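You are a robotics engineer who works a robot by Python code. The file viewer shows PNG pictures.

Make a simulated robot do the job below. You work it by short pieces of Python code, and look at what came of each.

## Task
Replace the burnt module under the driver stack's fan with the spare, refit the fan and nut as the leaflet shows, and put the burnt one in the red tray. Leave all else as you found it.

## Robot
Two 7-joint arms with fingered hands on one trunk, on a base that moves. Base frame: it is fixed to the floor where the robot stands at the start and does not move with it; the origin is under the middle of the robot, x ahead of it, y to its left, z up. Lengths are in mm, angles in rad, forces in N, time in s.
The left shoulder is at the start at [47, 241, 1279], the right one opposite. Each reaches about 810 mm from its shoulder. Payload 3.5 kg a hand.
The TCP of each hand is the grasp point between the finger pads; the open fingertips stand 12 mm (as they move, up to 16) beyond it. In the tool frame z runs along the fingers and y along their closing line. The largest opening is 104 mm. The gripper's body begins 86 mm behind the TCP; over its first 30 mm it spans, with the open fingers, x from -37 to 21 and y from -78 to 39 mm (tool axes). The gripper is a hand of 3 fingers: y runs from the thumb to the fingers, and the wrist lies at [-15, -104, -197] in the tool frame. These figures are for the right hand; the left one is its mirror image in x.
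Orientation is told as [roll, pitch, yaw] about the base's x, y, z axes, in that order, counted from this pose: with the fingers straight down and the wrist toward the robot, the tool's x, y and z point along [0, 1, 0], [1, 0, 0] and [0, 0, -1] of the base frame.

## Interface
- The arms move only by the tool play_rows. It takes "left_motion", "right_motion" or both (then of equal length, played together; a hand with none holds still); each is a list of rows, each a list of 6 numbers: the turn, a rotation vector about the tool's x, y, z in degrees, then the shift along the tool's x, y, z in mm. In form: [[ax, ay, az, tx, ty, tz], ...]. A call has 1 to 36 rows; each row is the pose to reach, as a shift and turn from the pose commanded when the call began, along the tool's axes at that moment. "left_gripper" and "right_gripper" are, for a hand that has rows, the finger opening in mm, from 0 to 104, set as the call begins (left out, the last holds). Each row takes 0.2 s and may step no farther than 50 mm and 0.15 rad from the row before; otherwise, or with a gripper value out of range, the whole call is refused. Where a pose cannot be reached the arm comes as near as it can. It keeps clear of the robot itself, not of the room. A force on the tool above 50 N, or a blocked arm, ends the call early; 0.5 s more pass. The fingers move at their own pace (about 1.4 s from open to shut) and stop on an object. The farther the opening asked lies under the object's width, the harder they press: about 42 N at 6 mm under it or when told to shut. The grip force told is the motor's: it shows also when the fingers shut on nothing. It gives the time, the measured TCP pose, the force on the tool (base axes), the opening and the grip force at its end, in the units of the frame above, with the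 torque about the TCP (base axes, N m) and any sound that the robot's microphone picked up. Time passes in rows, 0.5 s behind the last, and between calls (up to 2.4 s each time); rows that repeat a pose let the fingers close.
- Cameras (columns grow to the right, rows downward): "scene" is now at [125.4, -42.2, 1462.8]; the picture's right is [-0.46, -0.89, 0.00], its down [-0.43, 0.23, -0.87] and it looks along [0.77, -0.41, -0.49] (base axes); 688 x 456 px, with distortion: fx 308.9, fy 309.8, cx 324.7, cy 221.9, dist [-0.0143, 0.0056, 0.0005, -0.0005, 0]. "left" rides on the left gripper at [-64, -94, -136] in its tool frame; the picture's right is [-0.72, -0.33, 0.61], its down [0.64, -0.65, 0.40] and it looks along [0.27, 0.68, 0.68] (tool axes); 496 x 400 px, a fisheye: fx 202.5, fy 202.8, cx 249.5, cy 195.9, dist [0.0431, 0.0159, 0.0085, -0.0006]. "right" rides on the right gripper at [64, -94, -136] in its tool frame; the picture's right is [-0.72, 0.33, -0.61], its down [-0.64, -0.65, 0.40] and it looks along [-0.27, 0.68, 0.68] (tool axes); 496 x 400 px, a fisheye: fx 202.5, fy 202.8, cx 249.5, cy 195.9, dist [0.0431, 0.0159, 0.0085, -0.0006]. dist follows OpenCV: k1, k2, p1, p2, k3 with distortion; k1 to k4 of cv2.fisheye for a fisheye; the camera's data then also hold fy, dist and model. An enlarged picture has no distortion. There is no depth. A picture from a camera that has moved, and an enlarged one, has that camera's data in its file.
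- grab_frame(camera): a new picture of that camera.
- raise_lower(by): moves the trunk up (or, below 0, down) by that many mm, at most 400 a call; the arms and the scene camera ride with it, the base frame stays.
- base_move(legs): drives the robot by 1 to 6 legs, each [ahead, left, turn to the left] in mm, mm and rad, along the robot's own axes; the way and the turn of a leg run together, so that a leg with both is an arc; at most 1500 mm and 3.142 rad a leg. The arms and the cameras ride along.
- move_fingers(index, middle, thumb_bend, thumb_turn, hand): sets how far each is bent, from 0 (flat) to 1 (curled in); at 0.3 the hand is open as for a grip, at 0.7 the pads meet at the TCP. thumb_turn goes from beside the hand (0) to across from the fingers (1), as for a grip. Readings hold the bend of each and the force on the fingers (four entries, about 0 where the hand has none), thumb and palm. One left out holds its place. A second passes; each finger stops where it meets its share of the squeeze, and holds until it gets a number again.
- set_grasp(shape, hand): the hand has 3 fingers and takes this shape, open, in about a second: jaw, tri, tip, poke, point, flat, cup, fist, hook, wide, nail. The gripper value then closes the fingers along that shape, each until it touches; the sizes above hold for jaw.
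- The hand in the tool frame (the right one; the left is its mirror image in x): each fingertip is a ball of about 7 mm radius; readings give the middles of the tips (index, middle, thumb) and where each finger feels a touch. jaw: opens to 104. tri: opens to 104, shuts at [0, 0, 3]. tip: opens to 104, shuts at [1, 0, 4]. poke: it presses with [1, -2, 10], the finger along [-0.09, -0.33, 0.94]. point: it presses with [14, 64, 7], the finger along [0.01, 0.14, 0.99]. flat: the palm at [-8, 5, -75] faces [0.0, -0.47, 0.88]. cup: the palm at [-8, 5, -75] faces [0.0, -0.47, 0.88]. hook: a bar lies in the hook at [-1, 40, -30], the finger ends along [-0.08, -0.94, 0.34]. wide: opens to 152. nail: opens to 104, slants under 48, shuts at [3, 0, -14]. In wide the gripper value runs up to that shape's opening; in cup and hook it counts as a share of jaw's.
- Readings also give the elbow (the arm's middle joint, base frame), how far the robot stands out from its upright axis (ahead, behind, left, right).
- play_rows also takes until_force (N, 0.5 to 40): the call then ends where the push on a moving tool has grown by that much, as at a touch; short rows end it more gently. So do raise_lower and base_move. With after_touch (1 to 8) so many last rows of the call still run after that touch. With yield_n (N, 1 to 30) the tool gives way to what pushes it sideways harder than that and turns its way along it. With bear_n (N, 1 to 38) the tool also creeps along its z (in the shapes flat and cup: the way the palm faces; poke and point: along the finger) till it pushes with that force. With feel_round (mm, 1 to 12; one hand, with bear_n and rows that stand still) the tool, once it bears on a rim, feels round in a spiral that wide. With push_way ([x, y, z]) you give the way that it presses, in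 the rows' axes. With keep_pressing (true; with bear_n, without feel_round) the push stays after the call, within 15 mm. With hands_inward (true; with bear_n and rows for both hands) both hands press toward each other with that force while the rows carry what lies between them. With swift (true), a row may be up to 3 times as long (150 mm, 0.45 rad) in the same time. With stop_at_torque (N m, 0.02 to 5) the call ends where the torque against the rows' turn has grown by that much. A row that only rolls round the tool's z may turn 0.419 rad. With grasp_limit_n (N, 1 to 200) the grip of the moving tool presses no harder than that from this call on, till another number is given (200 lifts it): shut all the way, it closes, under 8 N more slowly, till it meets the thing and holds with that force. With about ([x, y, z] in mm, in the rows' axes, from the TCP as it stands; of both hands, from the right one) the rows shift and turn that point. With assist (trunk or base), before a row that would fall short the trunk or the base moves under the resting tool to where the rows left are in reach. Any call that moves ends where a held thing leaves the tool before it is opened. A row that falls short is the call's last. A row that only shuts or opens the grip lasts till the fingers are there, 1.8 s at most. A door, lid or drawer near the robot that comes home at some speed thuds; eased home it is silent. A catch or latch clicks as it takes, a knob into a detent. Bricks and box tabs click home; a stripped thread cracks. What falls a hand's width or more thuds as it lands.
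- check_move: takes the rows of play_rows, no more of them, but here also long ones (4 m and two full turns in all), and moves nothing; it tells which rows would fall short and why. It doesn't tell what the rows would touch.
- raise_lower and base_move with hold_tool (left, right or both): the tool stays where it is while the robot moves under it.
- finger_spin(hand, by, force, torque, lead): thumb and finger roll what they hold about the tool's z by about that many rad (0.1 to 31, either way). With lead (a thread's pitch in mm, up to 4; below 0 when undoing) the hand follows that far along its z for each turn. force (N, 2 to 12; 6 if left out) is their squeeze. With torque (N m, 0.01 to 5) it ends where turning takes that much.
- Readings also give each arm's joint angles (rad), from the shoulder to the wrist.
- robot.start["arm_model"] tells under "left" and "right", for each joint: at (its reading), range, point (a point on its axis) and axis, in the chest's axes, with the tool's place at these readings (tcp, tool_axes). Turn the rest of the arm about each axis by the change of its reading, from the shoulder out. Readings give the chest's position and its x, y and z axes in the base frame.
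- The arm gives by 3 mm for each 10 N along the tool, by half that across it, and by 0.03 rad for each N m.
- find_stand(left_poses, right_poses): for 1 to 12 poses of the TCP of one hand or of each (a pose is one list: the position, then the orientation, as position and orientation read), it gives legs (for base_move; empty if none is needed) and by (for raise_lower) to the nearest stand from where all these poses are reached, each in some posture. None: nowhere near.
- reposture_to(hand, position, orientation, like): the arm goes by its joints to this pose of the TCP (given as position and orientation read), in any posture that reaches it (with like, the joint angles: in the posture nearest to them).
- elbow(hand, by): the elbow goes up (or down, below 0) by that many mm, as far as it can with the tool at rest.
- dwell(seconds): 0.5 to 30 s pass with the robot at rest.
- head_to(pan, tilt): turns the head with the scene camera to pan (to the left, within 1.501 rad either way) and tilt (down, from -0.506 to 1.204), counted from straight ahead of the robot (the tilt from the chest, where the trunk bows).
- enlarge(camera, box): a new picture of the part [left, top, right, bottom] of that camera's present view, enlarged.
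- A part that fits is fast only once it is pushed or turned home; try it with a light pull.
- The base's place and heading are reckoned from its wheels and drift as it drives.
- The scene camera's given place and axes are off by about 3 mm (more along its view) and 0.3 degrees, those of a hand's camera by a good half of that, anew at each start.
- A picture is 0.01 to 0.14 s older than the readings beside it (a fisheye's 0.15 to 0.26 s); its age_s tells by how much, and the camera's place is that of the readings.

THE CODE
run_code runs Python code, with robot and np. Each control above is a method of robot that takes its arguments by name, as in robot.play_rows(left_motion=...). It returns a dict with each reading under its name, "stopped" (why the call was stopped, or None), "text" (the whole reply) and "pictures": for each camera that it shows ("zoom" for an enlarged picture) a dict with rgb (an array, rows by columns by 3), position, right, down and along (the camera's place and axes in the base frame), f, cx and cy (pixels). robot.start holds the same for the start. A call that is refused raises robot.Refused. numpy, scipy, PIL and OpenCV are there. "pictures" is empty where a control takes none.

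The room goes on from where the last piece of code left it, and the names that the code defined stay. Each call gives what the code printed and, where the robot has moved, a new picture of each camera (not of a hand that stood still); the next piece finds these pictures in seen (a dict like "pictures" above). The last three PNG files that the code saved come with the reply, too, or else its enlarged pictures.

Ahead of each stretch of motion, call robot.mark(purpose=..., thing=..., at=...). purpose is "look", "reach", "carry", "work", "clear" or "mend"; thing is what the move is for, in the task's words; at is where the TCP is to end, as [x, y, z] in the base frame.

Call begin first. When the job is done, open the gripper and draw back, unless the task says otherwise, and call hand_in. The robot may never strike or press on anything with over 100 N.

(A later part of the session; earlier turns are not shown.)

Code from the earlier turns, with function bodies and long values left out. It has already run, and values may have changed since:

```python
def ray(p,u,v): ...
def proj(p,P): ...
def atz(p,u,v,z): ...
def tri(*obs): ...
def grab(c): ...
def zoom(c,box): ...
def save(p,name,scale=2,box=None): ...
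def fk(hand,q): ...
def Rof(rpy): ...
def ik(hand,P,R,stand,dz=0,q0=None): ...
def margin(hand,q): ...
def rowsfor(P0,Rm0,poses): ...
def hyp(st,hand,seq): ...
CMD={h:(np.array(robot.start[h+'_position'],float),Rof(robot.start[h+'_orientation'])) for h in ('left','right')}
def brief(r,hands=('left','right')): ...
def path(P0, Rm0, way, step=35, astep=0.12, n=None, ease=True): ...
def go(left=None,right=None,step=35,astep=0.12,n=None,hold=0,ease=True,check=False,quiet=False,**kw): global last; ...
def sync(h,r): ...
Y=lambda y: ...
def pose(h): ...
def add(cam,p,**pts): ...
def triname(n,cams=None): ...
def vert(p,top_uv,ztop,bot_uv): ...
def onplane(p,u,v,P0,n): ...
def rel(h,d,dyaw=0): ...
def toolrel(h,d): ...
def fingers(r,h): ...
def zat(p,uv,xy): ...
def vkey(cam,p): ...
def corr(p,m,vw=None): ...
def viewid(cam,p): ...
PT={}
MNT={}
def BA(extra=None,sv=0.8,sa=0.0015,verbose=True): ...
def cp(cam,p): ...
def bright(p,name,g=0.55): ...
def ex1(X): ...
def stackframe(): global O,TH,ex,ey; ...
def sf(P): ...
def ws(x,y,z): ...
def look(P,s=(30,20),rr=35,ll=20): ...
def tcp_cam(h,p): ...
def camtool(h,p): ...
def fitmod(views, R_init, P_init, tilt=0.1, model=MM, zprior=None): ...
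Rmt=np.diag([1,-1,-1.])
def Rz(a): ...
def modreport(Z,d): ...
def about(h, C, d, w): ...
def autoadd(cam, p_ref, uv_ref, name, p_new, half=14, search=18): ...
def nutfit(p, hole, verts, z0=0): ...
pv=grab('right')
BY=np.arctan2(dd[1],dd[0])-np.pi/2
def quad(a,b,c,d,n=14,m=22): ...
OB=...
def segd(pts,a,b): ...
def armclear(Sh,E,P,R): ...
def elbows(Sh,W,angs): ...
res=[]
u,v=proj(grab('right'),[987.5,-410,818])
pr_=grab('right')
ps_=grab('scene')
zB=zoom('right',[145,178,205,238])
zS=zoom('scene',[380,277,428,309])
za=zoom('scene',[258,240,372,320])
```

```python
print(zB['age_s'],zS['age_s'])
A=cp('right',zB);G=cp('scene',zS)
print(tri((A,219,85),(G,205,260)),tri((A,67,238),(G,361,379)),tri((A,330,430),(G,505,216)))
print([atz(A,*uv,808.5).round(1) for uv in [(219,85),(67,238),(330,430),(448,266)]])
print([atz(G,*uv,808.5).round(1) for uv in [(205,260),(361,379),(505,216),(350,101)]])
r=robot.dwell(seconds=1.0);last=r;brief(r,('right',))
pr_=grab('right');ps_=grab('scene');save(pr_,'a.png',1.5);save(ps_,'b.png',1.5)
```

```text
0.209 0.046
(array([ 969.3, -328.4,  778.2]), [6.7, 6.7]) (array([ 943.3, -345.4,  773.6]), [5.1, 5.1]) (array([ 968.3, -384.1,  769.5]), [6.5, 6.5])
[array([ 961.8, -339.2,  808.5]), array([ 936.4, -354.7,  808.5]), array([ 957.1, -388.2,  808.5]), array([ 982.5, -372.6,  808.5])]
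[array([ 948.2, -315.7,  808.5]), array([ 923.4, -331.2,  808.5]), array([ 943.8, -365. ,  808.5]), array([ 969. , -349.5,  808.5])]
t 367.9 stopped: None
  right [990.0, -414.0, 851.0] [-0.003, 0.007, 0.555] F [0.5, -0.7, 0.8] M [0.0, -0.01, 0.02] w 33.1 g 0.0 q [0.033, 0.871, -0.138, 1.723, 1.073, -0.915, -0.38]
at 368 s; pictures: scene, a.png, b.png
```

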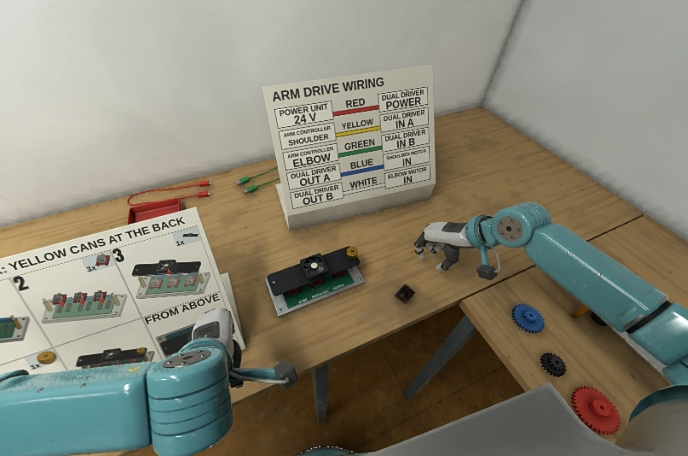

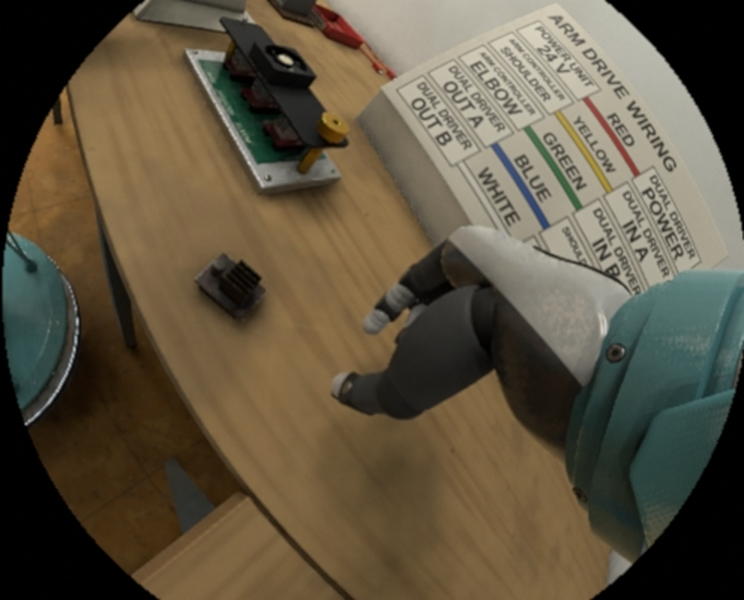

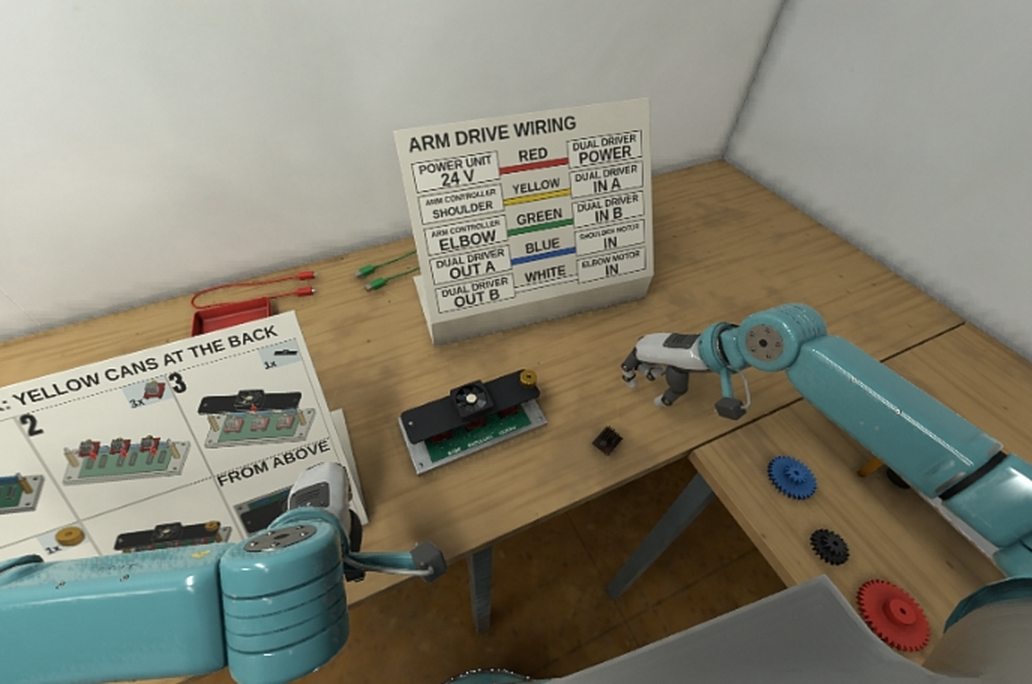

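```python
zB=zoom('right',[124,161,184,221]);zS=zoom('scene',[380,277,428,309])
bright(zB,'a.png',0.6);bright(zS,'b.png',0.6)
```

```text
at 368 s; pictures: a.png, b.png
```

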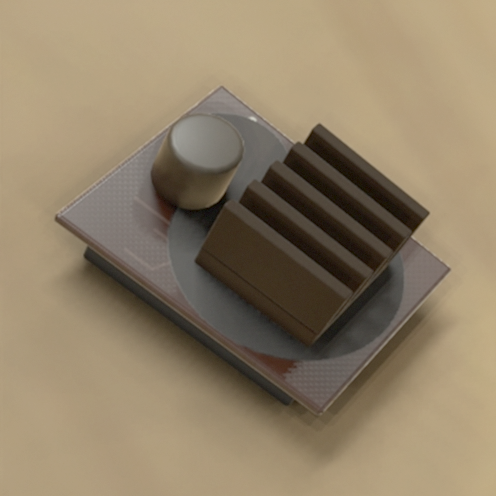

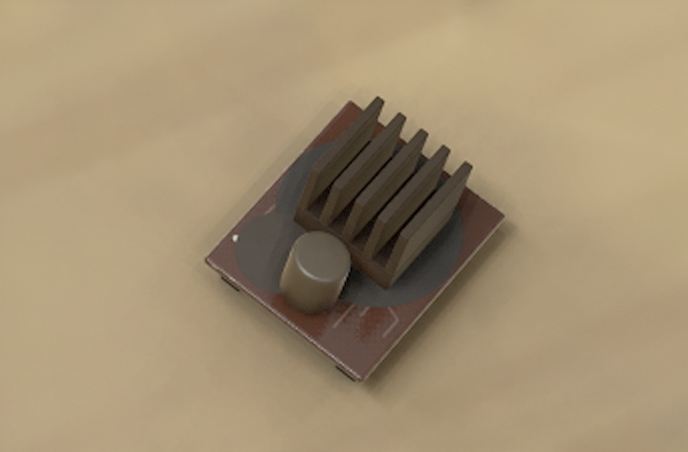

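```python
A=cp('right',zB);G=cp('scene',zS)
cA=[atz(A,*uv,808.5) for uv in [(222,86),(55,217),(320,411),(452,268)]];cG=[atz(G,*uv,808.5) for uv in [(205,260),(361,379),(505,216),(350,101)]]
print(np.round(cA,1),np.round(cG,1))
cc=(np.array(cA)*2+np.array(cG))/3;dd=cc[0]+cc[1]-cc[2]-cc[3];a_=np.arctan2(dd[1],dd[0]);BY=a_-np.pi/2
BC=cc.mean(0)-3.8*np.array([np.cos(a_),np.sin(a_),0]);print(BC,BY)
robot.mark(purpose='reach',thing='burnt module',at=[BC[0],BC[1],823.5])
off=CMD['right'][0]-(pose('right')[0]+tcp_cam('right',pr_))/2;print(off)
r=go(right=[([970,-380,858],Y(BY)),(np.r_[BC[:2],853]+off,Y(BY)),(np.r_[BC[:2],847]+off,Y(BY))],step=22,hold=2)
u,v=proj(grab('right'),np.r_[cc.mean(0)[:2],818]);zB=zoom('right',[u-40,v-40,u+40,v+40]);bright(zB,'a.png',0.6)
```

```text
[[ 947.8 -314.4  808.5]
 [ 922.4 -329.9  808.5]
 [ 943.  -363.3  808.5]
 [ 968.5 -348.   808.5]] [[ 948.2 -315.7  808.5]
 [ 923.4 -331.2  808.5]
 [ 943.8 -365.   808.5]
 [ 969.  -349.5  808.5]]
[ 947.64352564 -342.61407334  808.5       ] 0.5513899799252822
[ 0.19002832 -0.09518947 -0.56897218]
t 369.6 stopped: None
  right [948.6, -340.4, 845.3] [-0.004, 0.005, 0.546] F [-0.2, -1.1, 1.0] M [0.04, -0.04, -0.02] w 33.1 g 0.1 q [-0.082, 0.785, -0.176, 1.974, 0.785, -0.951, -0.113]
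  > right joints allow a turn about the tool's z of: [1.745, -3.316]
at 370 s; pictures: scene, right, a.png
```

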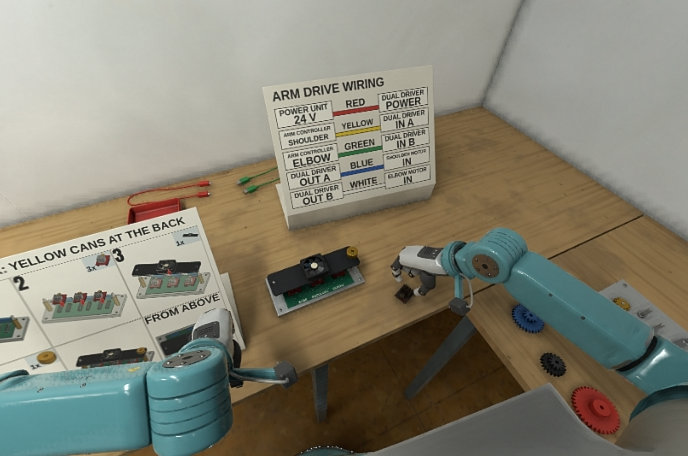

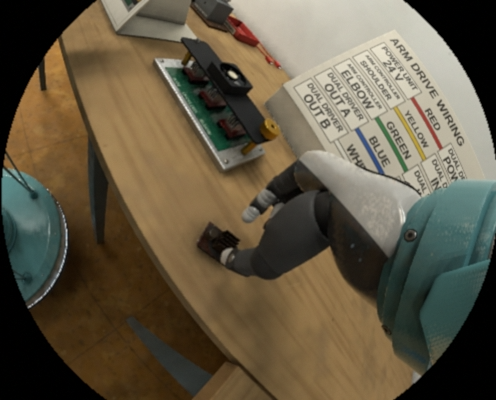

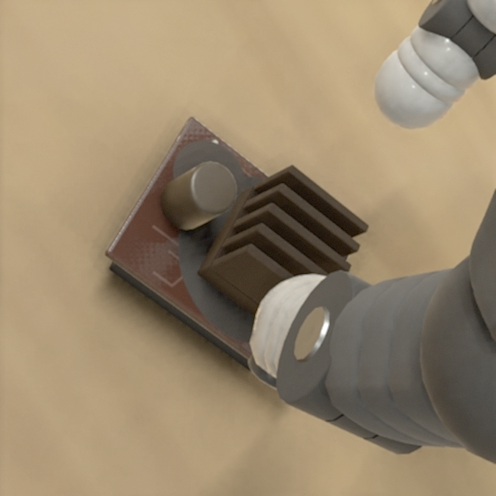

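```python
Pf,wf,cf=fitmod([(camtool('right',zB),dict(BR=(191,116),BL=(105,254),hBR=(293,164),hFR=(369,227),hBL=(245,247)))],Rmt,[4,0,38],tilt=0.005);print(Pf,wf,cf)
d=[Pf[0]-3.5,Pf[1]-1.3,Pf[2]-15.3];print(d)
r=go(right=[toolrel('right',[d[0],d[1],8]),toolrel('right',d)],step=8,until_force=6)
if not r['stopped']:
    r=go(right=[rel('right',[0,0,0])],n=1,hold=5,right_gripper=6,grasp_limit_n=20);fingers(r,'right')
q=np.array(last['right_joint angles'])
HOLD=np.array([1120,-215,965.]);YH=0.95
for s in np.linspace(0,1,6):
    st=(546.7+s*28,-63.5-s*22,0.052+s*1.25);q,e,el=ik('right',HOLD,Y(YH),st,0,q);print(round(s,1),q,e,el)
for P_,y_ in [(HOLD,YH),([1200,-20,935],1.2),([1290,130,915],1.3),([1308,205,890],1.3),([1308,205,826],1.3)]:
    q,e,el=ik('right',P_,Y(y_),st,-90,q);Sh=np.array([820,-104,1190.]);print(q,e,el,armclear(Sh,el,np.array(P_,float),Y(y_)))
```

```text
[ 2.66 -0.81 37.87] [ 0.002   0.0003 -0.0092] 3.2
[np.float64(-0.8399999999999999), np.float64(-2.1100000000000003), np.float64(22.569999999999997)]
t 371.0 stopped: None
  right [948.7, -345.3, 824.1] [-0.004, 0.003, 0.546] F [-0.1, 0.1, 0.3] M [0.0, 0.03, 0.0] w 33.1 g 0.1 q [-0.087, 0.752, -0.188, 1.902, 0.784, -0.901, -0.173]
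  > right joints allow a turn about the tool's z of: [1.396, -3.316]
t 373.1 stopped: None
  right [948.6, -345.3, 824.1] [-0.004, 0.005, 0.546] F [0.6, -0.8, 0.6] M [-0.01, 0.01, -0.01] w 15.0 g 20.7 q [-0.087, 0.752, -0.188, 1.902, 0.784, -0.902, -0.173]
  > right joints allow a turn about the tool's z of: [1.396, -3.316]
  tips [[1.2, 14.8, 2.4], [-8.2, -3.1, -57.7], [0.0, -13.3, 1.0]] ff [16.9, 0.0, 0.0, 0.0, 17.0, 0.1] ['right_touch: [[0.8, 10.3, 4.2], -, [-0.4, -8.6, 2.9]]']
0.0 [ 0.8   0.4  -0.44  1.4   0.95 -1.37 -0.52] 0.0 [ 818. -398. 1085.]
0.2 [ 0.47  0.67 -0.14  1.73  1.   -1.39 -0.39] 0.0 [ 835. -425. 1069.]
0.4 [ 0.    0.7   0.39  1.96  1.03 -1.45 -0.38] 0.0 [ 839. -420. 1054.]
0.6 [-0.34  0.52  0.91  2.1   1.08 -1.52 -0.47] 0.0 [ 832. -389. 1042.]
0.8 [-0.55  0.29  1.31  2.14  1.19 -1.54 -0.59] 0.0 [ 820. -354. 1047.]
1.0 [-0.69  0.06  1.62  2.07  1.32 -1.53 -0.74] 0.0 [ 810. -318. 1064.]
[-0.82  0.19  1.79  2.16  1.5  -1.65 -0.53] 0.0 [ 840. -349. 1011.] {'leaf': 213, 'sign': 116, 'motor': 388, 'stack': 73}
[-0.61  0.67  1.24  2.    1.27 -1.47 -0.35] 0.0 [ 984. -287. 1012.] {'leaf': 102, 'sign': 85, 'motor': 188, 'stack': 85}
[ 0.    1.03  0.56  1.39  1.21 -1.29 -0.45] 0.0 [1080. -162. 1046.] {'leaf': 109, 'sign': 95, 'motor': 79, 'stack': 115}
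[ 0.5   0.95  0.21  1.08  1.05 -1.24 -0.54] 0.0 [1084.  -78. 1044.] {'leaf': 45, 'sign': 135, 'motor': 46, 'stack': 117}
[ 0.48  0.87  0.19  0.94  1.04 -1.11 -0.66] 0.0 [1072.  -69. 1026.] {'leaf': 40, 'sign': 133, 'motor': 46, 'stack': 98}
at 373 s; pictures: scene, right
```

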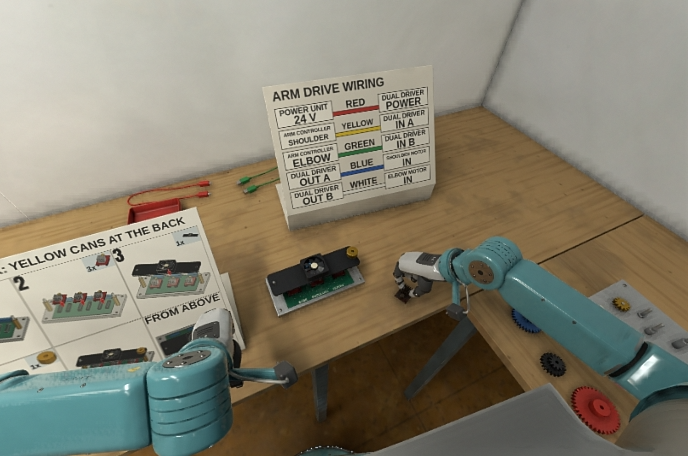

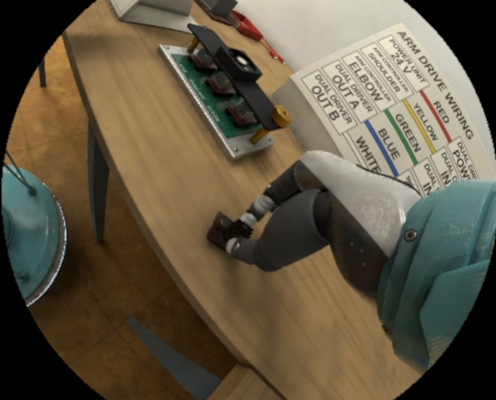

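```python
robot.mark(purpose='carry',thing='burnt module',at=[1308,205,827])
P,R=CMD['right']
r=go(right=[(P+[0,0,35],R),([1000,-320,925],Y(0.7)),(HOLD,Y(YH))],step=32);fingers(r,'right')
r=robot.base_move(legs=[[8,-37,1.25]],hold_tool='right');last=r;sync('left',r);sync('right',r);brief(r);print(r['robot x, y, heading'],r['right_elbow'],r['chest position']);fingers(r,'right')
```

```text
t 376.0 stopped: None
  right [1125.5, -216.4, 962.7] [-0.002, 0.005, 0.946] F [0.1, 0.6, 0.1] M [-0.01, 0.0, 0.05] w 15.1 g 20.2 q [0.853, 0.443, -0.536, 1.36, 1.012, -1.312, -0.499]
  > right joints allow a turn about the tool's z of: [2.793, -0.873]
  tips [[1.2, 14.8, 2.4], [-7.0, -1.3, -57.9], [0.0, -13.3, 1.0]] ff [18.5, 0.0, 0.0, 0.0, 18.5, 0.0] ['right_touch: [[1.6, 9.4, 3.1], -, [-1.0, -7.9, 2.0]]']
t 379.6 stopped: None
  left [811.8, 122.8, 925.7] [0.0, 0.001, 0.559] F [0.1, 0.1, -0.2] M [0.02, 0.04, 0.01] w 67.9 g 0.0 q [0.942, 0.45, -1.607, 2.318, 0.225, -1.92, 1.761]
  right [1125.4, -215.9, 962.3] [0.001, 0.006, 0.948] F [0.4, 0.0, -1.1] M [-0.03, -0.02, -0.03] w 15.1 g 20.3 q [0.246, 0.934, -0.072, 1.822, 1.141, -1.206, -0.262]
  > cut short: leg 1
[550.2, -76.4, 0.442] [852.0, -467.9, 1101.5] [573.9, -63.7, 1280.9]
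  tips [[1.2, 14.8, 2.4], [-7.0, -1.3, -57.9], [0.0, -13.3, 1.0]] ff [18.5, 0.0, 0.1, 0.1, 18.4, 0.0] ['right_touch: [[1.0, 9.8, 2.2], -, [-0.5, -7.5, 2.0]]']
at 380 s; pictures: scene, right, left
```

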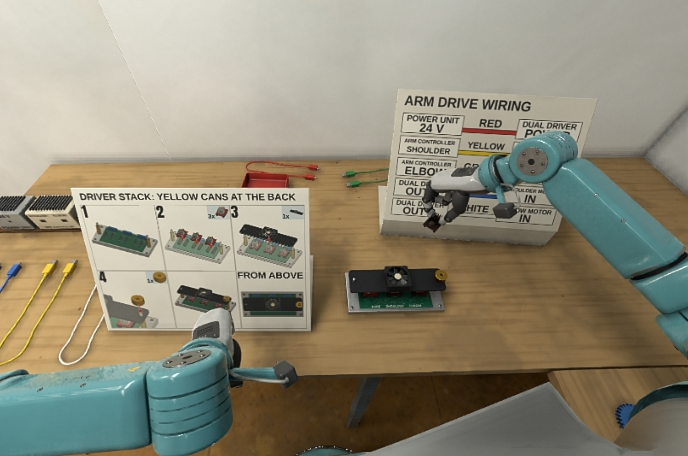

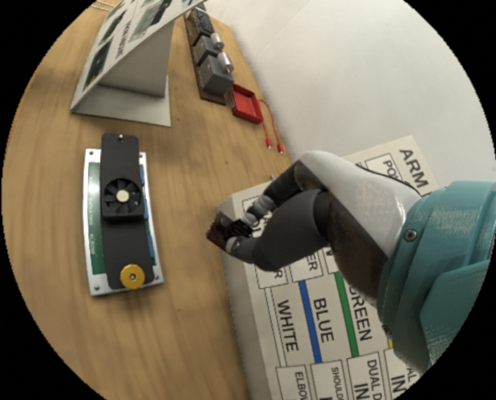

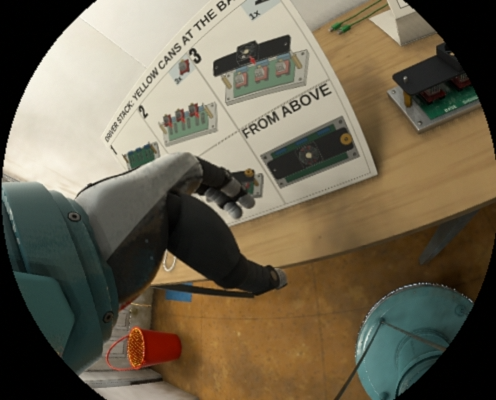

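```python
print([l for l in r['text'].split('\n') if not l.startswith(('left_','right_'))])
def relpose(st,P,y,dz=0):
    # pose that the tool must have now to stand as (P,y) would from stand st
    b=last['robot x, y, heading'];d=Rz(b[2]-st[2])@(np.array(P,float)-[st[0],st[1],dz])
    return (d+[b[0],b[1],0],Y(y+b[2]-st[2]))
def chk(poses): print(robot.check_move(right_motion=rowsfor(*CMD['right'],poses))['text'].split('\n')[0])
H=CMD['right'][0]
sts=[(550+25*s,-76-9*s,0.442+0.86*s) for s in np.linspace(0,1,9)[1:]]
seq=[relpose(s_,H,0.948) for s_ in sts];chk(seq)
fin=sts[-1]
seq2=seq+[relpose(fin,P_,y_,-90) for P_,y_ in [(H,.948),([1200,-20,935],1.2),([1290,130,915],1.3),([1308,205,890],1.3),([1308,205,826],1.3)]];chk(seq2)
print(robot.find_stand(right_poses=[[1308,205,826,0,0,1.3],[1308,205,890,0,0,1.3],[1200,-20,935,0,0,1.2]])['text'])
```

```text
['clock: 379.6', 'trunk travel left (down, up): [-375.0, 379.0]', 'robot x, y, heading: [550.2, -76.4, 0.442]', 'stands out: [507.0, 240.0, 405.0, 554.0]', 'chest position: [573.9, -63.7, 1280.9]', 'chest axes: [[0.9013, 0.4266, -0.0755], [-0.4278, 0.9039, 0.0001], [0.0683, 0.0322, 0.9971]]', 'head pan, tilt: [-0.3, 0.848]', 'cut short: leg 1']
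every row is in reach
every row is in reach
legs: [[75.0, 0.0, 0.0], [0.0, 0.0, 0.524]]
by: -200.0
at 380 s; pictures: scene
```

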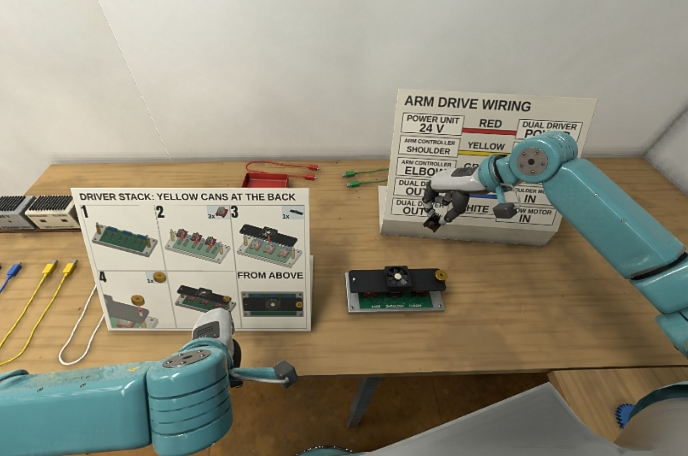

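```python
def legto(x,y,h):
    b=last['robot x, y, heading'];th=h-b[2];d=(Rz(-b[2])@[x-b[0],y-b[1],0])[:2]
    s,c=(np.sin(th)/th,(1-np.cos(th))/th) if abs(th)>1e-3 else (1,0)
    a,l=np.linalg.solve([[s,-c],[c,s]],d);return [float(a),float(l),float(th)]
for i in range(3):
    if abs(1.3-last['robot x, y, heading'][2])<0.06: break
    h0=last['robot x, y, heading'][2]
    r=robot.base_move(legs=[legto(575,-85,1.3)],hold_tool='right');last=r;sync('left',r);sync('right',r);brief(r,('right',));print(r['robot x, y, heading'],r['right_elbow'])
    if r['stopped'] or r['robot x, y, heading'][2]-h0<0.1: break
fingers(r,'right')
```

```text
t 387.0 stopped: None
  right [1125.0, -215.1, 962.9] [-0.001, 0.006, 0.946] F [0.2, -0.3, -0.4] M [0.01, 0.02, 0.02] w 14.9 g 20.0 q [-0.995, 0.094, 1.426, 2.056, 1.475, -1.208, -0.679]
[577.4, -82.0, 1.303] [802.7, -366.9, 1128.8]
  tips [[1.2, 14.8, 2.4], [-7.0, -1.3, -57.9], [0.0, -13.3, 1.0]] ff [17.9, 0.0, 0.0, 0.0, 17.8, 0.0] ['right_touch: [[2.0, 10.3, 2.9], -, [-0.2, -7.8, 1.6]]']
at 387 s; pictures: scene, left
```

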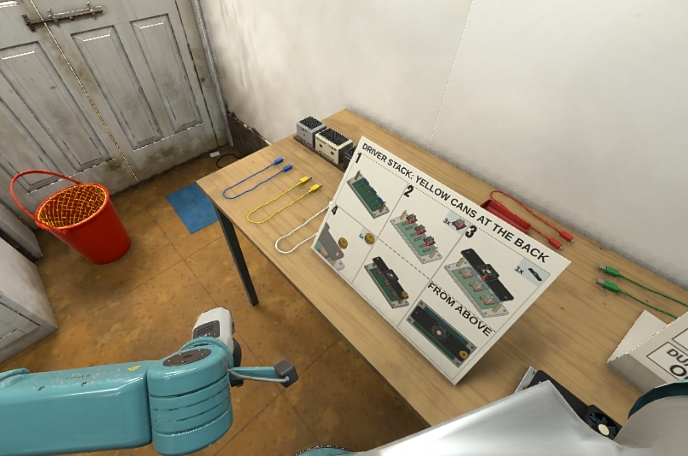

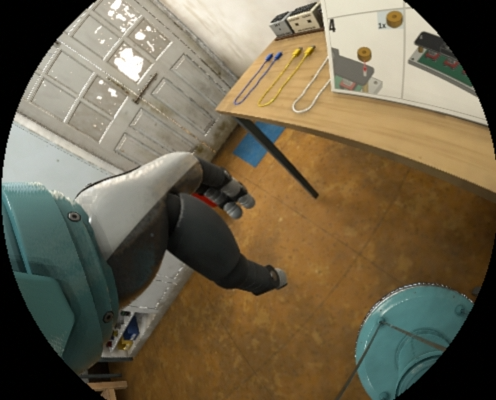

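```python
r=robot.raise_lower(by=-90,hold_tool='right');last=r;sync('left',r);sync('right',r);brief(r,('right',));print(r['chest position'],r['chest axes'],r['right_elbow'],r['left_position'])
r=robot.head_to(pan=-0.95,tilt=0.6)
pr_=grab('right');f=zoom('right',[70,125,180,305]);u,v=proj(pr_,[1300,220,830]);T1=zoom('right',[u-55,v-60,u+55,v+50])
print([(n,proj(corr(f,MNT['right']),PT[n]).round().tolist()) for n in ['sFL','sFR','sBR','gFL','gFR','pinL','hub','nut']])
```

```text
t 389.0 stopped: None
  right [1124.7, -213.7, 963.5] [0.001, 0.006, 0.946] F [0.1, 0.0, 0.4] M [0.02, 0.0, 0.01] w 14.9 g 20.0 q [-1.1, 0.119, 1.655, 2.098, 1.703, -1.309, -0.614]
[589.1, -36.0, 1193.2] [[0.2635, 0.9546, -0.139], [-0.9639, 0.2661, 0.0], [0.037, 0.134, 0.9903]] [812.3, -369.4, 1092.7] [596.5, 243.4, 828.1]
[('sFL', [184.0, 85.0]), ('sFR', [184.0, 426.0]), ('sBR', [367.0, 373.0]), ('gFL', [178.0, 107.0]), ('gFR', [175.0, 392.0]), ('pinL', [274.0, 53.0]), ('hub', [286.0, 191.0]), ('nut', [303.0, 380.0])]
at 390 s; pictures: scene, left, 436_zoom.png, 437_zoom.png
```

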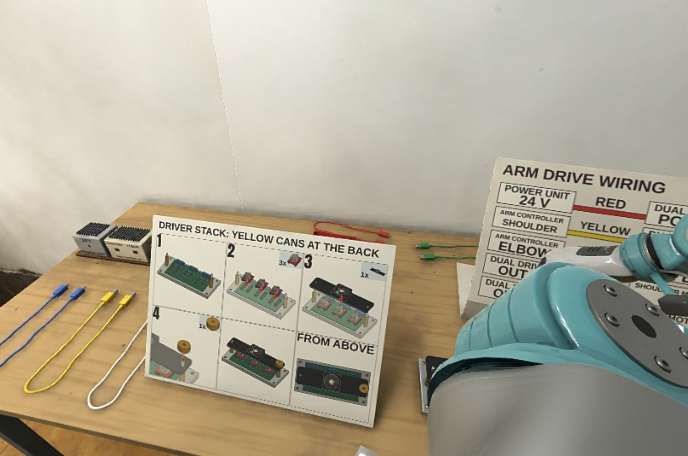

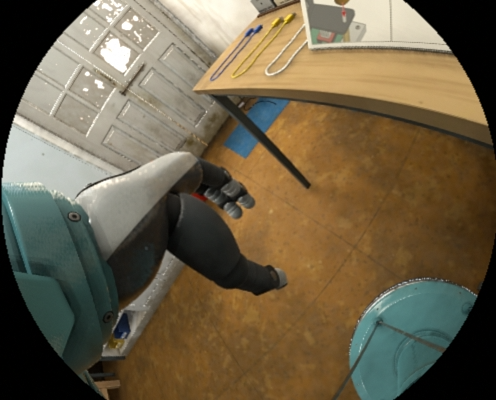

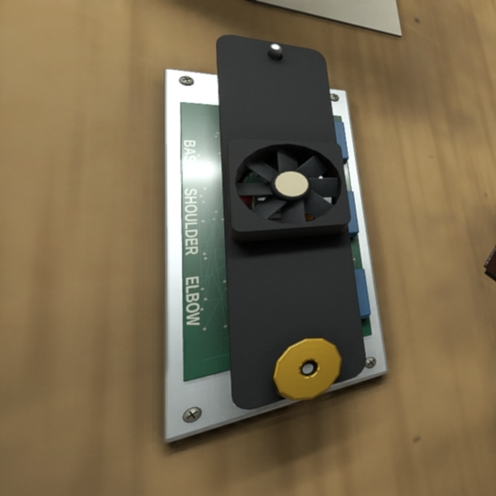

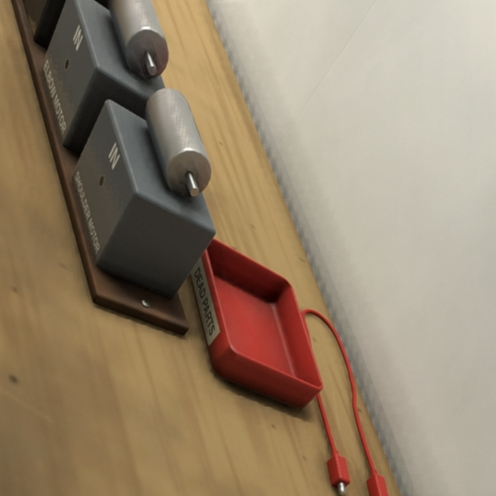

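```python
A=corr(T1,MNT['right']);F=corr(f,MNT['right'])
drift=np.mean([atz(F,*uv,PT[n][2])-PT[n] for n,uv in dict(sFL=(187,80),sFR=(193,413),sBR=(370,362),hub=(291,183),pinL=(276,47)).items()],axis=0);print('drift',drift.round(1))
bFR=atz(A,213,367,801.5);bBR=atz(A,305,407,801.5);print(bFR.round(),bBR.round(),zat(A,(228,347),bFR[:2]),zat(A,(324,386),bBR[:2]+[3,0]))
for zt in (826,833):
    rim=[atz(A,*uv,zt) for uv in [(226,347),(324,386),(291,283),(210,238)]];print(np.round(rim),np.mean(rim,axis=0).round())
print('motor',atz(A,101,264,810).round(),atz(A,172,297,810).round(),'can',atz(A,196,196,888).round())
Sn=corr(grab('scene'),MNT['scene']);print('leaf TR now',onplane(Sn,396,244,np.array([0,0,1063.4]),np.array([0,0,1.])).round())
c=np.array(last['chest position']);Rc=np.array(last['chest axes']).T;Sh=c+Rc@[20,-240.5,0];print('shoulder',Sh)
```

```text
drift [1.4 4.9 0. ]
[1270.  168.  802.] [1367.  174.  802.] (822.9, 0.6) (826.8, 3.9)
[[1265.  162.  826.]
 [1368.  176.  826.]
 [1357.  295.  826.]
 [1268.  287.  826.]] [1314.  230.  826.]
[[1259.  152.  833.]
 [1359.  165.  833.]
 [1348.  281.  833.]
 [1261.  274.  833.]] [1307.  218.  833.]
motor [1175.  207.  810.] [1233.  212.  810.] can [1205.  202.  888.]
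leaf TR now [1069.   43. 1063.]
shoulder [ 826.18795  -80.90505 1190.42   ]
at 390 s; pictures: none, as the robot has not moved
```

```python
for k in OB: OB[k]=OB[k]+[4,6,0]
TR=np.array([1318,216.])
def ang(Sh,W,E):
    u=(W-Sh)/np.linalg.norm(W-Sh);rt=np.cross(u,[0,0,1.]);rt/=np.linalg.norm(rt);up=np.cross(rt,u);return float(np.arctan2((E-Sh)@up,(E-Sh)@rt))
P,R=CMD['right'];print('elbow angle now',ang(Sh,P+R@[-15,-104,-197],np.array(last['right_elbow'])))
way=[([1205,-20,935],Y(1.2)),([1295,130,905],Y(1.35)),([TR[0],TR[1],885],Y(1.35)),([TR[0],TR[1],826],Y(1.35))]
for P_,R_ in way:
    P_=np.array(P_,float);W=P_+R_@[-15,-104,-197]
    print(P_,round(np.linalg.norm(W-Sh)),[ (t,min(armclear(Sh,E,P_,R_).items(),key=lambda x:x[1])) for t,E in zip((-1.3,-.9,-.5,0),elbows(Sh,W,(-1.3,-.9,-.5,0)))])
go(right=way,check=True)
```

```text
elbow angle now -0.3491865878156774
[1205.  -20.  935.] 362 [(-1.3, ('stack', 14)), (-0.9, ('stack', 57)), (-0.5, ('sign', 81)), (0, ('sign', 81))]
[1295.  130.  905.] 481 [(-1.3, ('leaf', 52)), (-0.9, ('motor', 81)), (-0.5, ('motor', 81)), (0, ('motor', 81))]
[1318.  216.  885.] 532 [(-1.3, ('leaf', 2)), (-0.9, ('leaf', 37)), (-0.5, ('motor', 51)), (0, ('motor', 51))]
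[1318.  216.  826.] 547 [(-1.3, ('leaf', -1)), (-0.9, ('leaf', 31)), (-0.5, ('leaf', 49)), (0, ('motor', 51))]
19 rows every row is in reach
right fingertips at the last pose, as now bent (base frame): [[1321.0, 229.0, 823.0], [1326.0, 212.0, 884.0], [1316.0, 203.0, 824.0]]
at 390 s; pictures: scene
```

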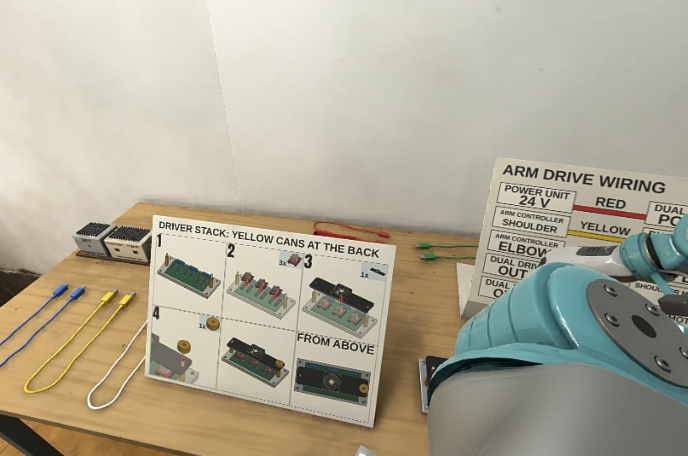

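```python
def elbowcheck():
    c=np.array(last['chest position']);Rc=np.array(last['chest axes']).T;Sh=c+Rc@[20,-240.5,0];P,R=pose('right');E=np.array(last['right_elbow'])
    a=ang(Sh,P+R@[-15,-104,-197],E);print('elbow',E,round(a,2),armclear(Sh,E,P,R));return a
r=go(right=[way[0],([1290,120,907],Y(1.33))],step=30);a=elbowcheck()
if a>-0.85 and not r['stopped']:
    r=go(right=[([1312,190,890],Y(1.35)),([TR[0],TR[1],868],Y(1.35))],step=22,hold=1);a=elbowcheck();fingers(r,'right')
u,v=proj(grab('right'),[1313,228,815]);T1=zoom('right',[u-90,v-90,u+90,v+90])
```

```text
t 394.1 stopped: None
  right [1291.7, 119.0, 905.5] [-0.004, 0.002, 1.325] F [0.1, 0.3, -0.3] M [0.01, -0.01, 0.03] w 14.9 g 19.7 q [-0.382, 1.152, 0.709, 1.449, 1.464, -1.077, -0.468]
  > right joints allow a turn about the tool's z of: [1.396, -1.047]
elbow [1089.1 -190.4 1089.4] -0.33 {'leaf': 115, 'sign': 78, 'motor': 85, 'stack': 158}
t 395.9 stopped: None
  right [1318.4, 215.4, 869.1] [0.001, -0.001, 1.352] F [-0.4, 0.4, 0.0] M [-0.01, 0.03, -0.03] w 14.9 g 19.6 q [0.52, 1.18, -0.213, 1.016, 1.51, -0.979, -0.593]
  > right joints allow a turn about the tool's z of: [2.269, -0.349]
elbow [1110.7  -86.8 1084.9] -0.35 {'leaf': 68, 'sign': 125, 'motor': 51, 'stack': 162}
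  tips [[1.2, 14.8, 2.4], [-7.0, -1.3, -57.9], [0.0, -13.3, 1.0]] ff [17.3, 0.0, 0.1, 0.1, 17.3, 0.1] ['right_touch: [[0.7, 9.9, 3.2], -, [-0.3, -8.2, 2.0]]']
at 396 s; pictures: scene, right, 445_zoom.png
```

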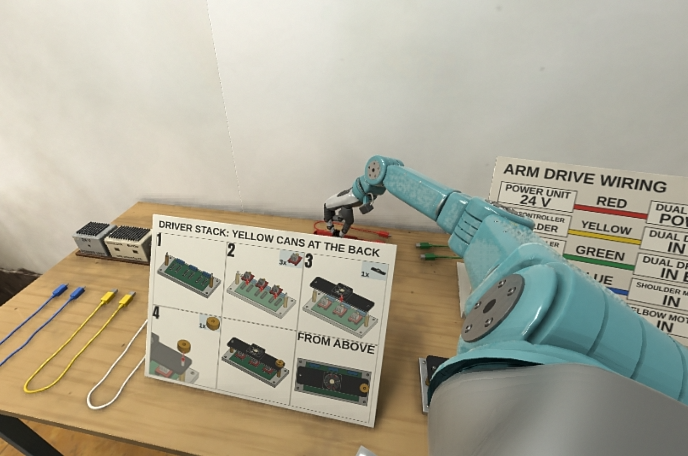

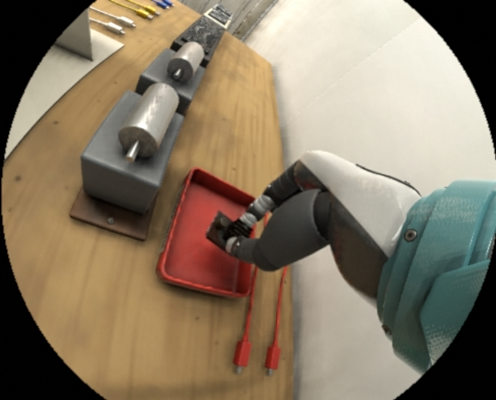

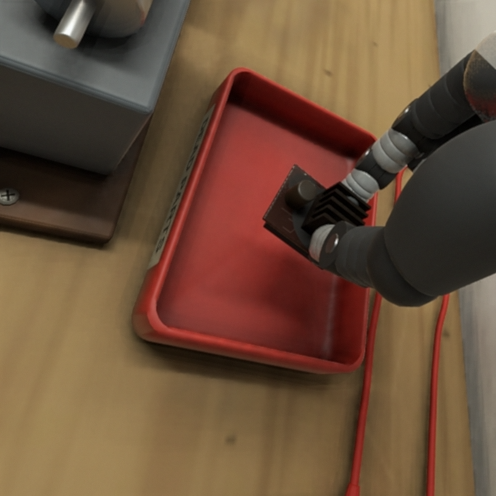

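```python
A=corr(T1,MNT['right'])
rim=np.array([atz(A,*uv,826) for uv in [(147,332),(362,372),(237,66)]]);print(rim.round(),((rim[1]+rim[2])/2).round(),atz(A,133,332,801.5).round())
cen=(rim[1]+rim[2])/2;tgt=np.array([cen[0]+3,cen[1]-4]);print(tgt)
assert np.linalg.norm(tgt-TR)<20
r=go(right=[(np.r_[tgt,855],Y(1.35)),(np.r_[tgt,835],Y(1.35))],step=10,until_force=5)
if not r['stopped']:
    r=go(right=[(np.r_[tgt,820],Y(1.35))],step=2.5,ease=False,until_force=3.5)
fingers(r,'right');elbowcheck()
u,v=proj(grab('right'),np.r_[tgt,815]);T1=zoom('right',[u-70,v-70,u+70,v+70])
```

```text
[[1273.  162.  826.]
 [1367.  172.  826.]
 [1261.  287.  826.]] [1314.  230.  826.] [1273.  165.  802.]
[1317.01607801  225.69270352]
t 397.8 stopped: None
  right [1318.4, 224.4, 837.6] [-0.001, -0.003, 1.352] F [0.0, 0.4, -0.1] M [0.03, 0.02, 0.03] w 14.9 g 20.1 q [0.583, 1.094, -0.243, 0.911, 1.47, -0.949, -0.665]
  > right joints allow a turn about the tool's z of: [2.094, -0.349]
t 399.4 stopped: stopped in row 6 (right hand): the force on the tool changed by as much as was asked; the commanded pose now lies on the row's line, as far along as the tool got
  right [1318.0, 225.1, 827.3] [-0.001, -0.003, 1.352] F [-1.1, 0.1, 1.2] M [0.06, -0.02, -0.03] w 15.1 g 20.3 q [0.59, 1.075, -0.243, 0.885, 1.466, -0.939, -0.688]
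  > right joints allow a turn about the tool's z of: [2.094, -0.349]
  > stopped in row 6 (right hand): the force on the tool changed by as much as was asked; the commanded pose now lies on the row's line, as far along as the tool got
  tips [[1.2, 14.8, 2.4], [-7.0, -1.3, -57.9], [0.0, -13.3, 1.0]] ff [18.1, 0.0, 0.0, 0.1, 18.2, 0.1] ['right_touch: [[1.3, 9.1, 2.5], -, [-0.6, -8.4, 2.2]]']
elbow [1101.3  -64.9 1062.7] -0.42 {'leaf': 47, 'sign': 129, 'motor': 49, 'stack': 139}
at 399 s; pictures: scene, right, 450_zoom.png
```

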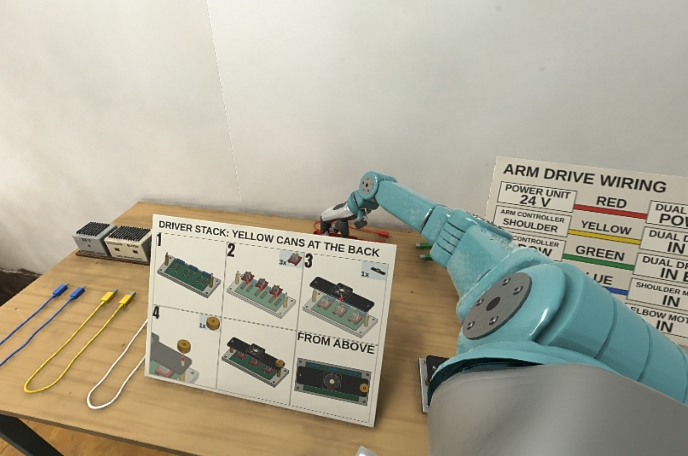

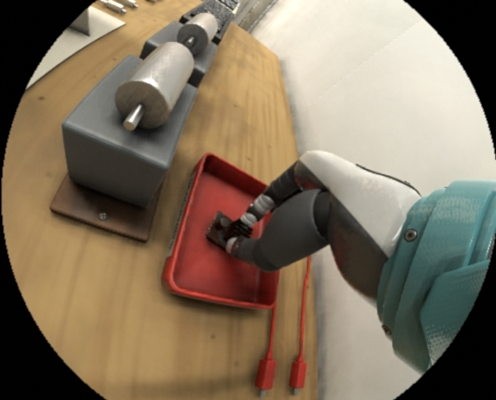

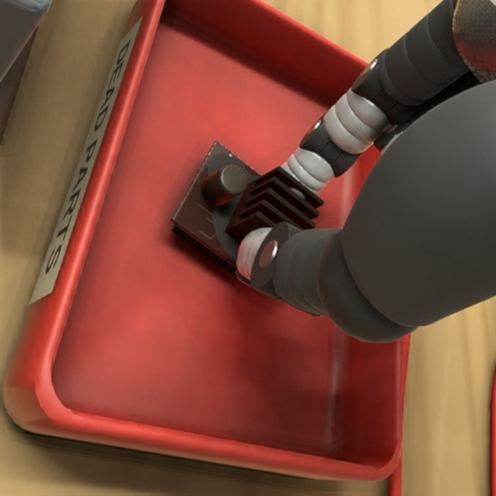

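```python
robot.mark(purpose='clear',thing='burnt module',at=[1140,-170,985])
r=go(right=[rel('right',[0,0,0.3])],n=1,hold=2,right_gripper=34,quiet=True)
P,R=CMD['right']
r=go(right=[(P+[0,0,35],R),([1312,195,895],R),([1285,110,920],Y(1.32))],step=25);elbowcheck()
u,v=proj(grab('right'),np.r_[tgt,815]);T1=zoom('right',[u-60,v-60,u+60,v+60])
r=go(right=[([1205,-20,950],Y(1.2)),([1140,-170,985],Y(1.05))],step=30,right_gripper=70,hold=1);elbowcheck()
pr_=grab('right');u,v=proj(pr_,ws(0,0,840)+drift);f=zoom('right',[u-85,v-100,u+85,v+100]);u,v=proj(pr_,np.r_[tgt,815]);T2=zoom('right',[u-50,v-50,u+50,v+50])
```

```text
t 403.3 stopped: None
  right [1284.0, 109.6, 921.8] [-0.004, 0.0, 1.324] F [0.6, -0.3, 0.0] M [0.0, 0.03, 0.03] w 35.1 g 0.0 q [-0.464, 1.127, 0.836, 1.52, 1.454, -1.131, -0.438]
  > right joints allow a turn about the tool's z of: [3.142, -0.698]
elbow [1085.5 -201.4 1087.7] -0.37 {'leaf': 106, 'sign': 77, 'motor': 95, 'stack': 156}
t 406.5 stopped: None
  right [1138.3, -167.2, 986.8] [-0.001, -0.001, 1.052] F [0.2, -0.4, 0.8] M [-0.01, 0.01, 0.01] w 69.2 g 0.1 q [-0.867, 0.286, 1.768, 2.138, 1.607, -1.585, -0.511]
  > right joints allow a turn about the tool's z of: [0.873, -1.396]
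elbow [ 868.9 -341.5 1039.1] -0.65 {'leaf': 175, 'sign': 113, 'motor': 353, 'stack': 103}
at 407 s; pictures: scene, right, 455_zoom.png, 458_zoom.png, 459_zoom.png
```

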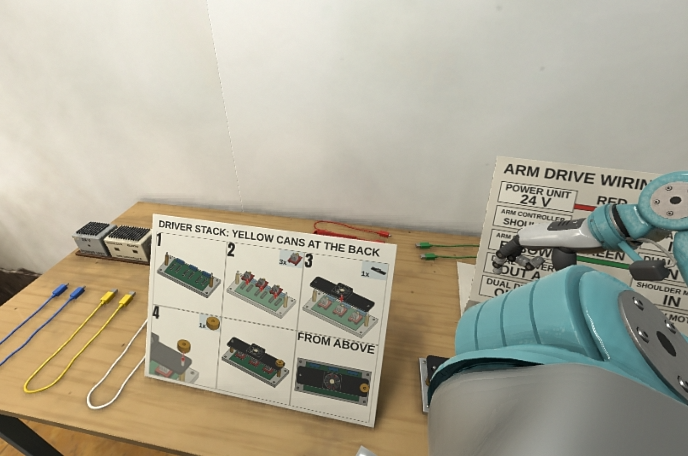

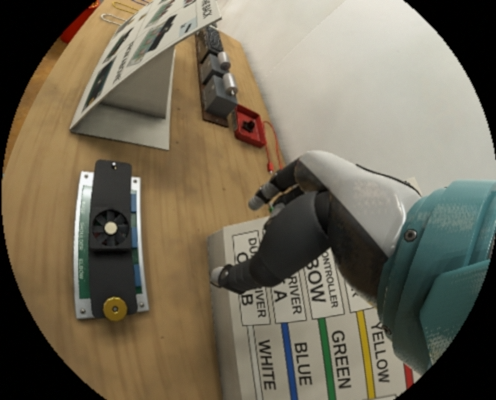

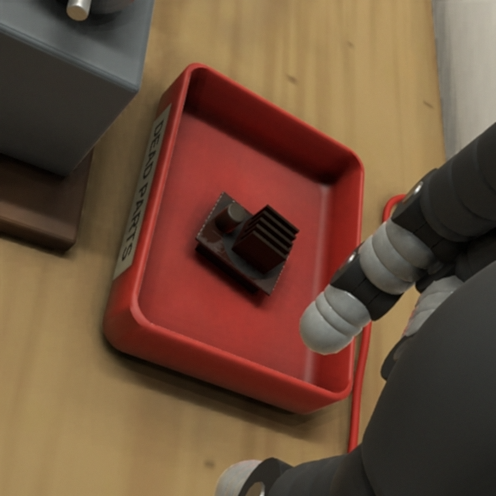

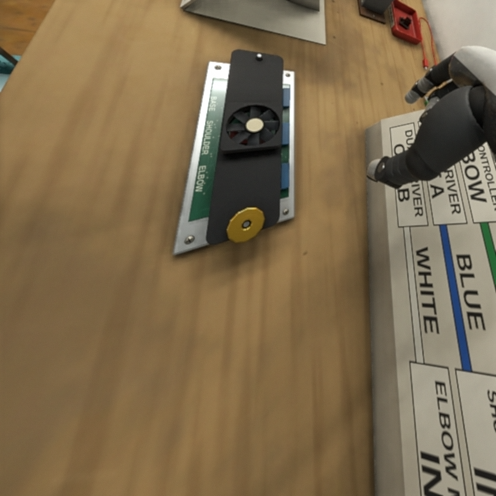

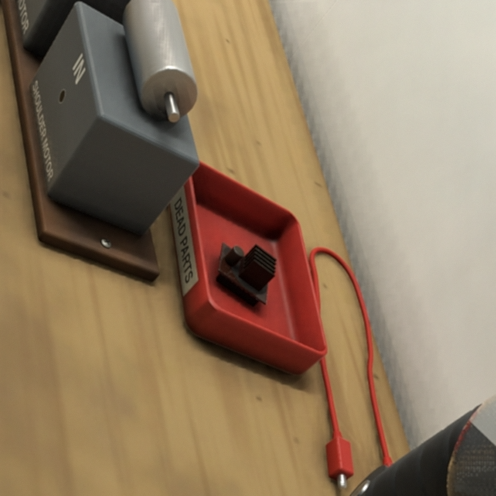

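Request:
hand_in()

```text
Handed in.
```

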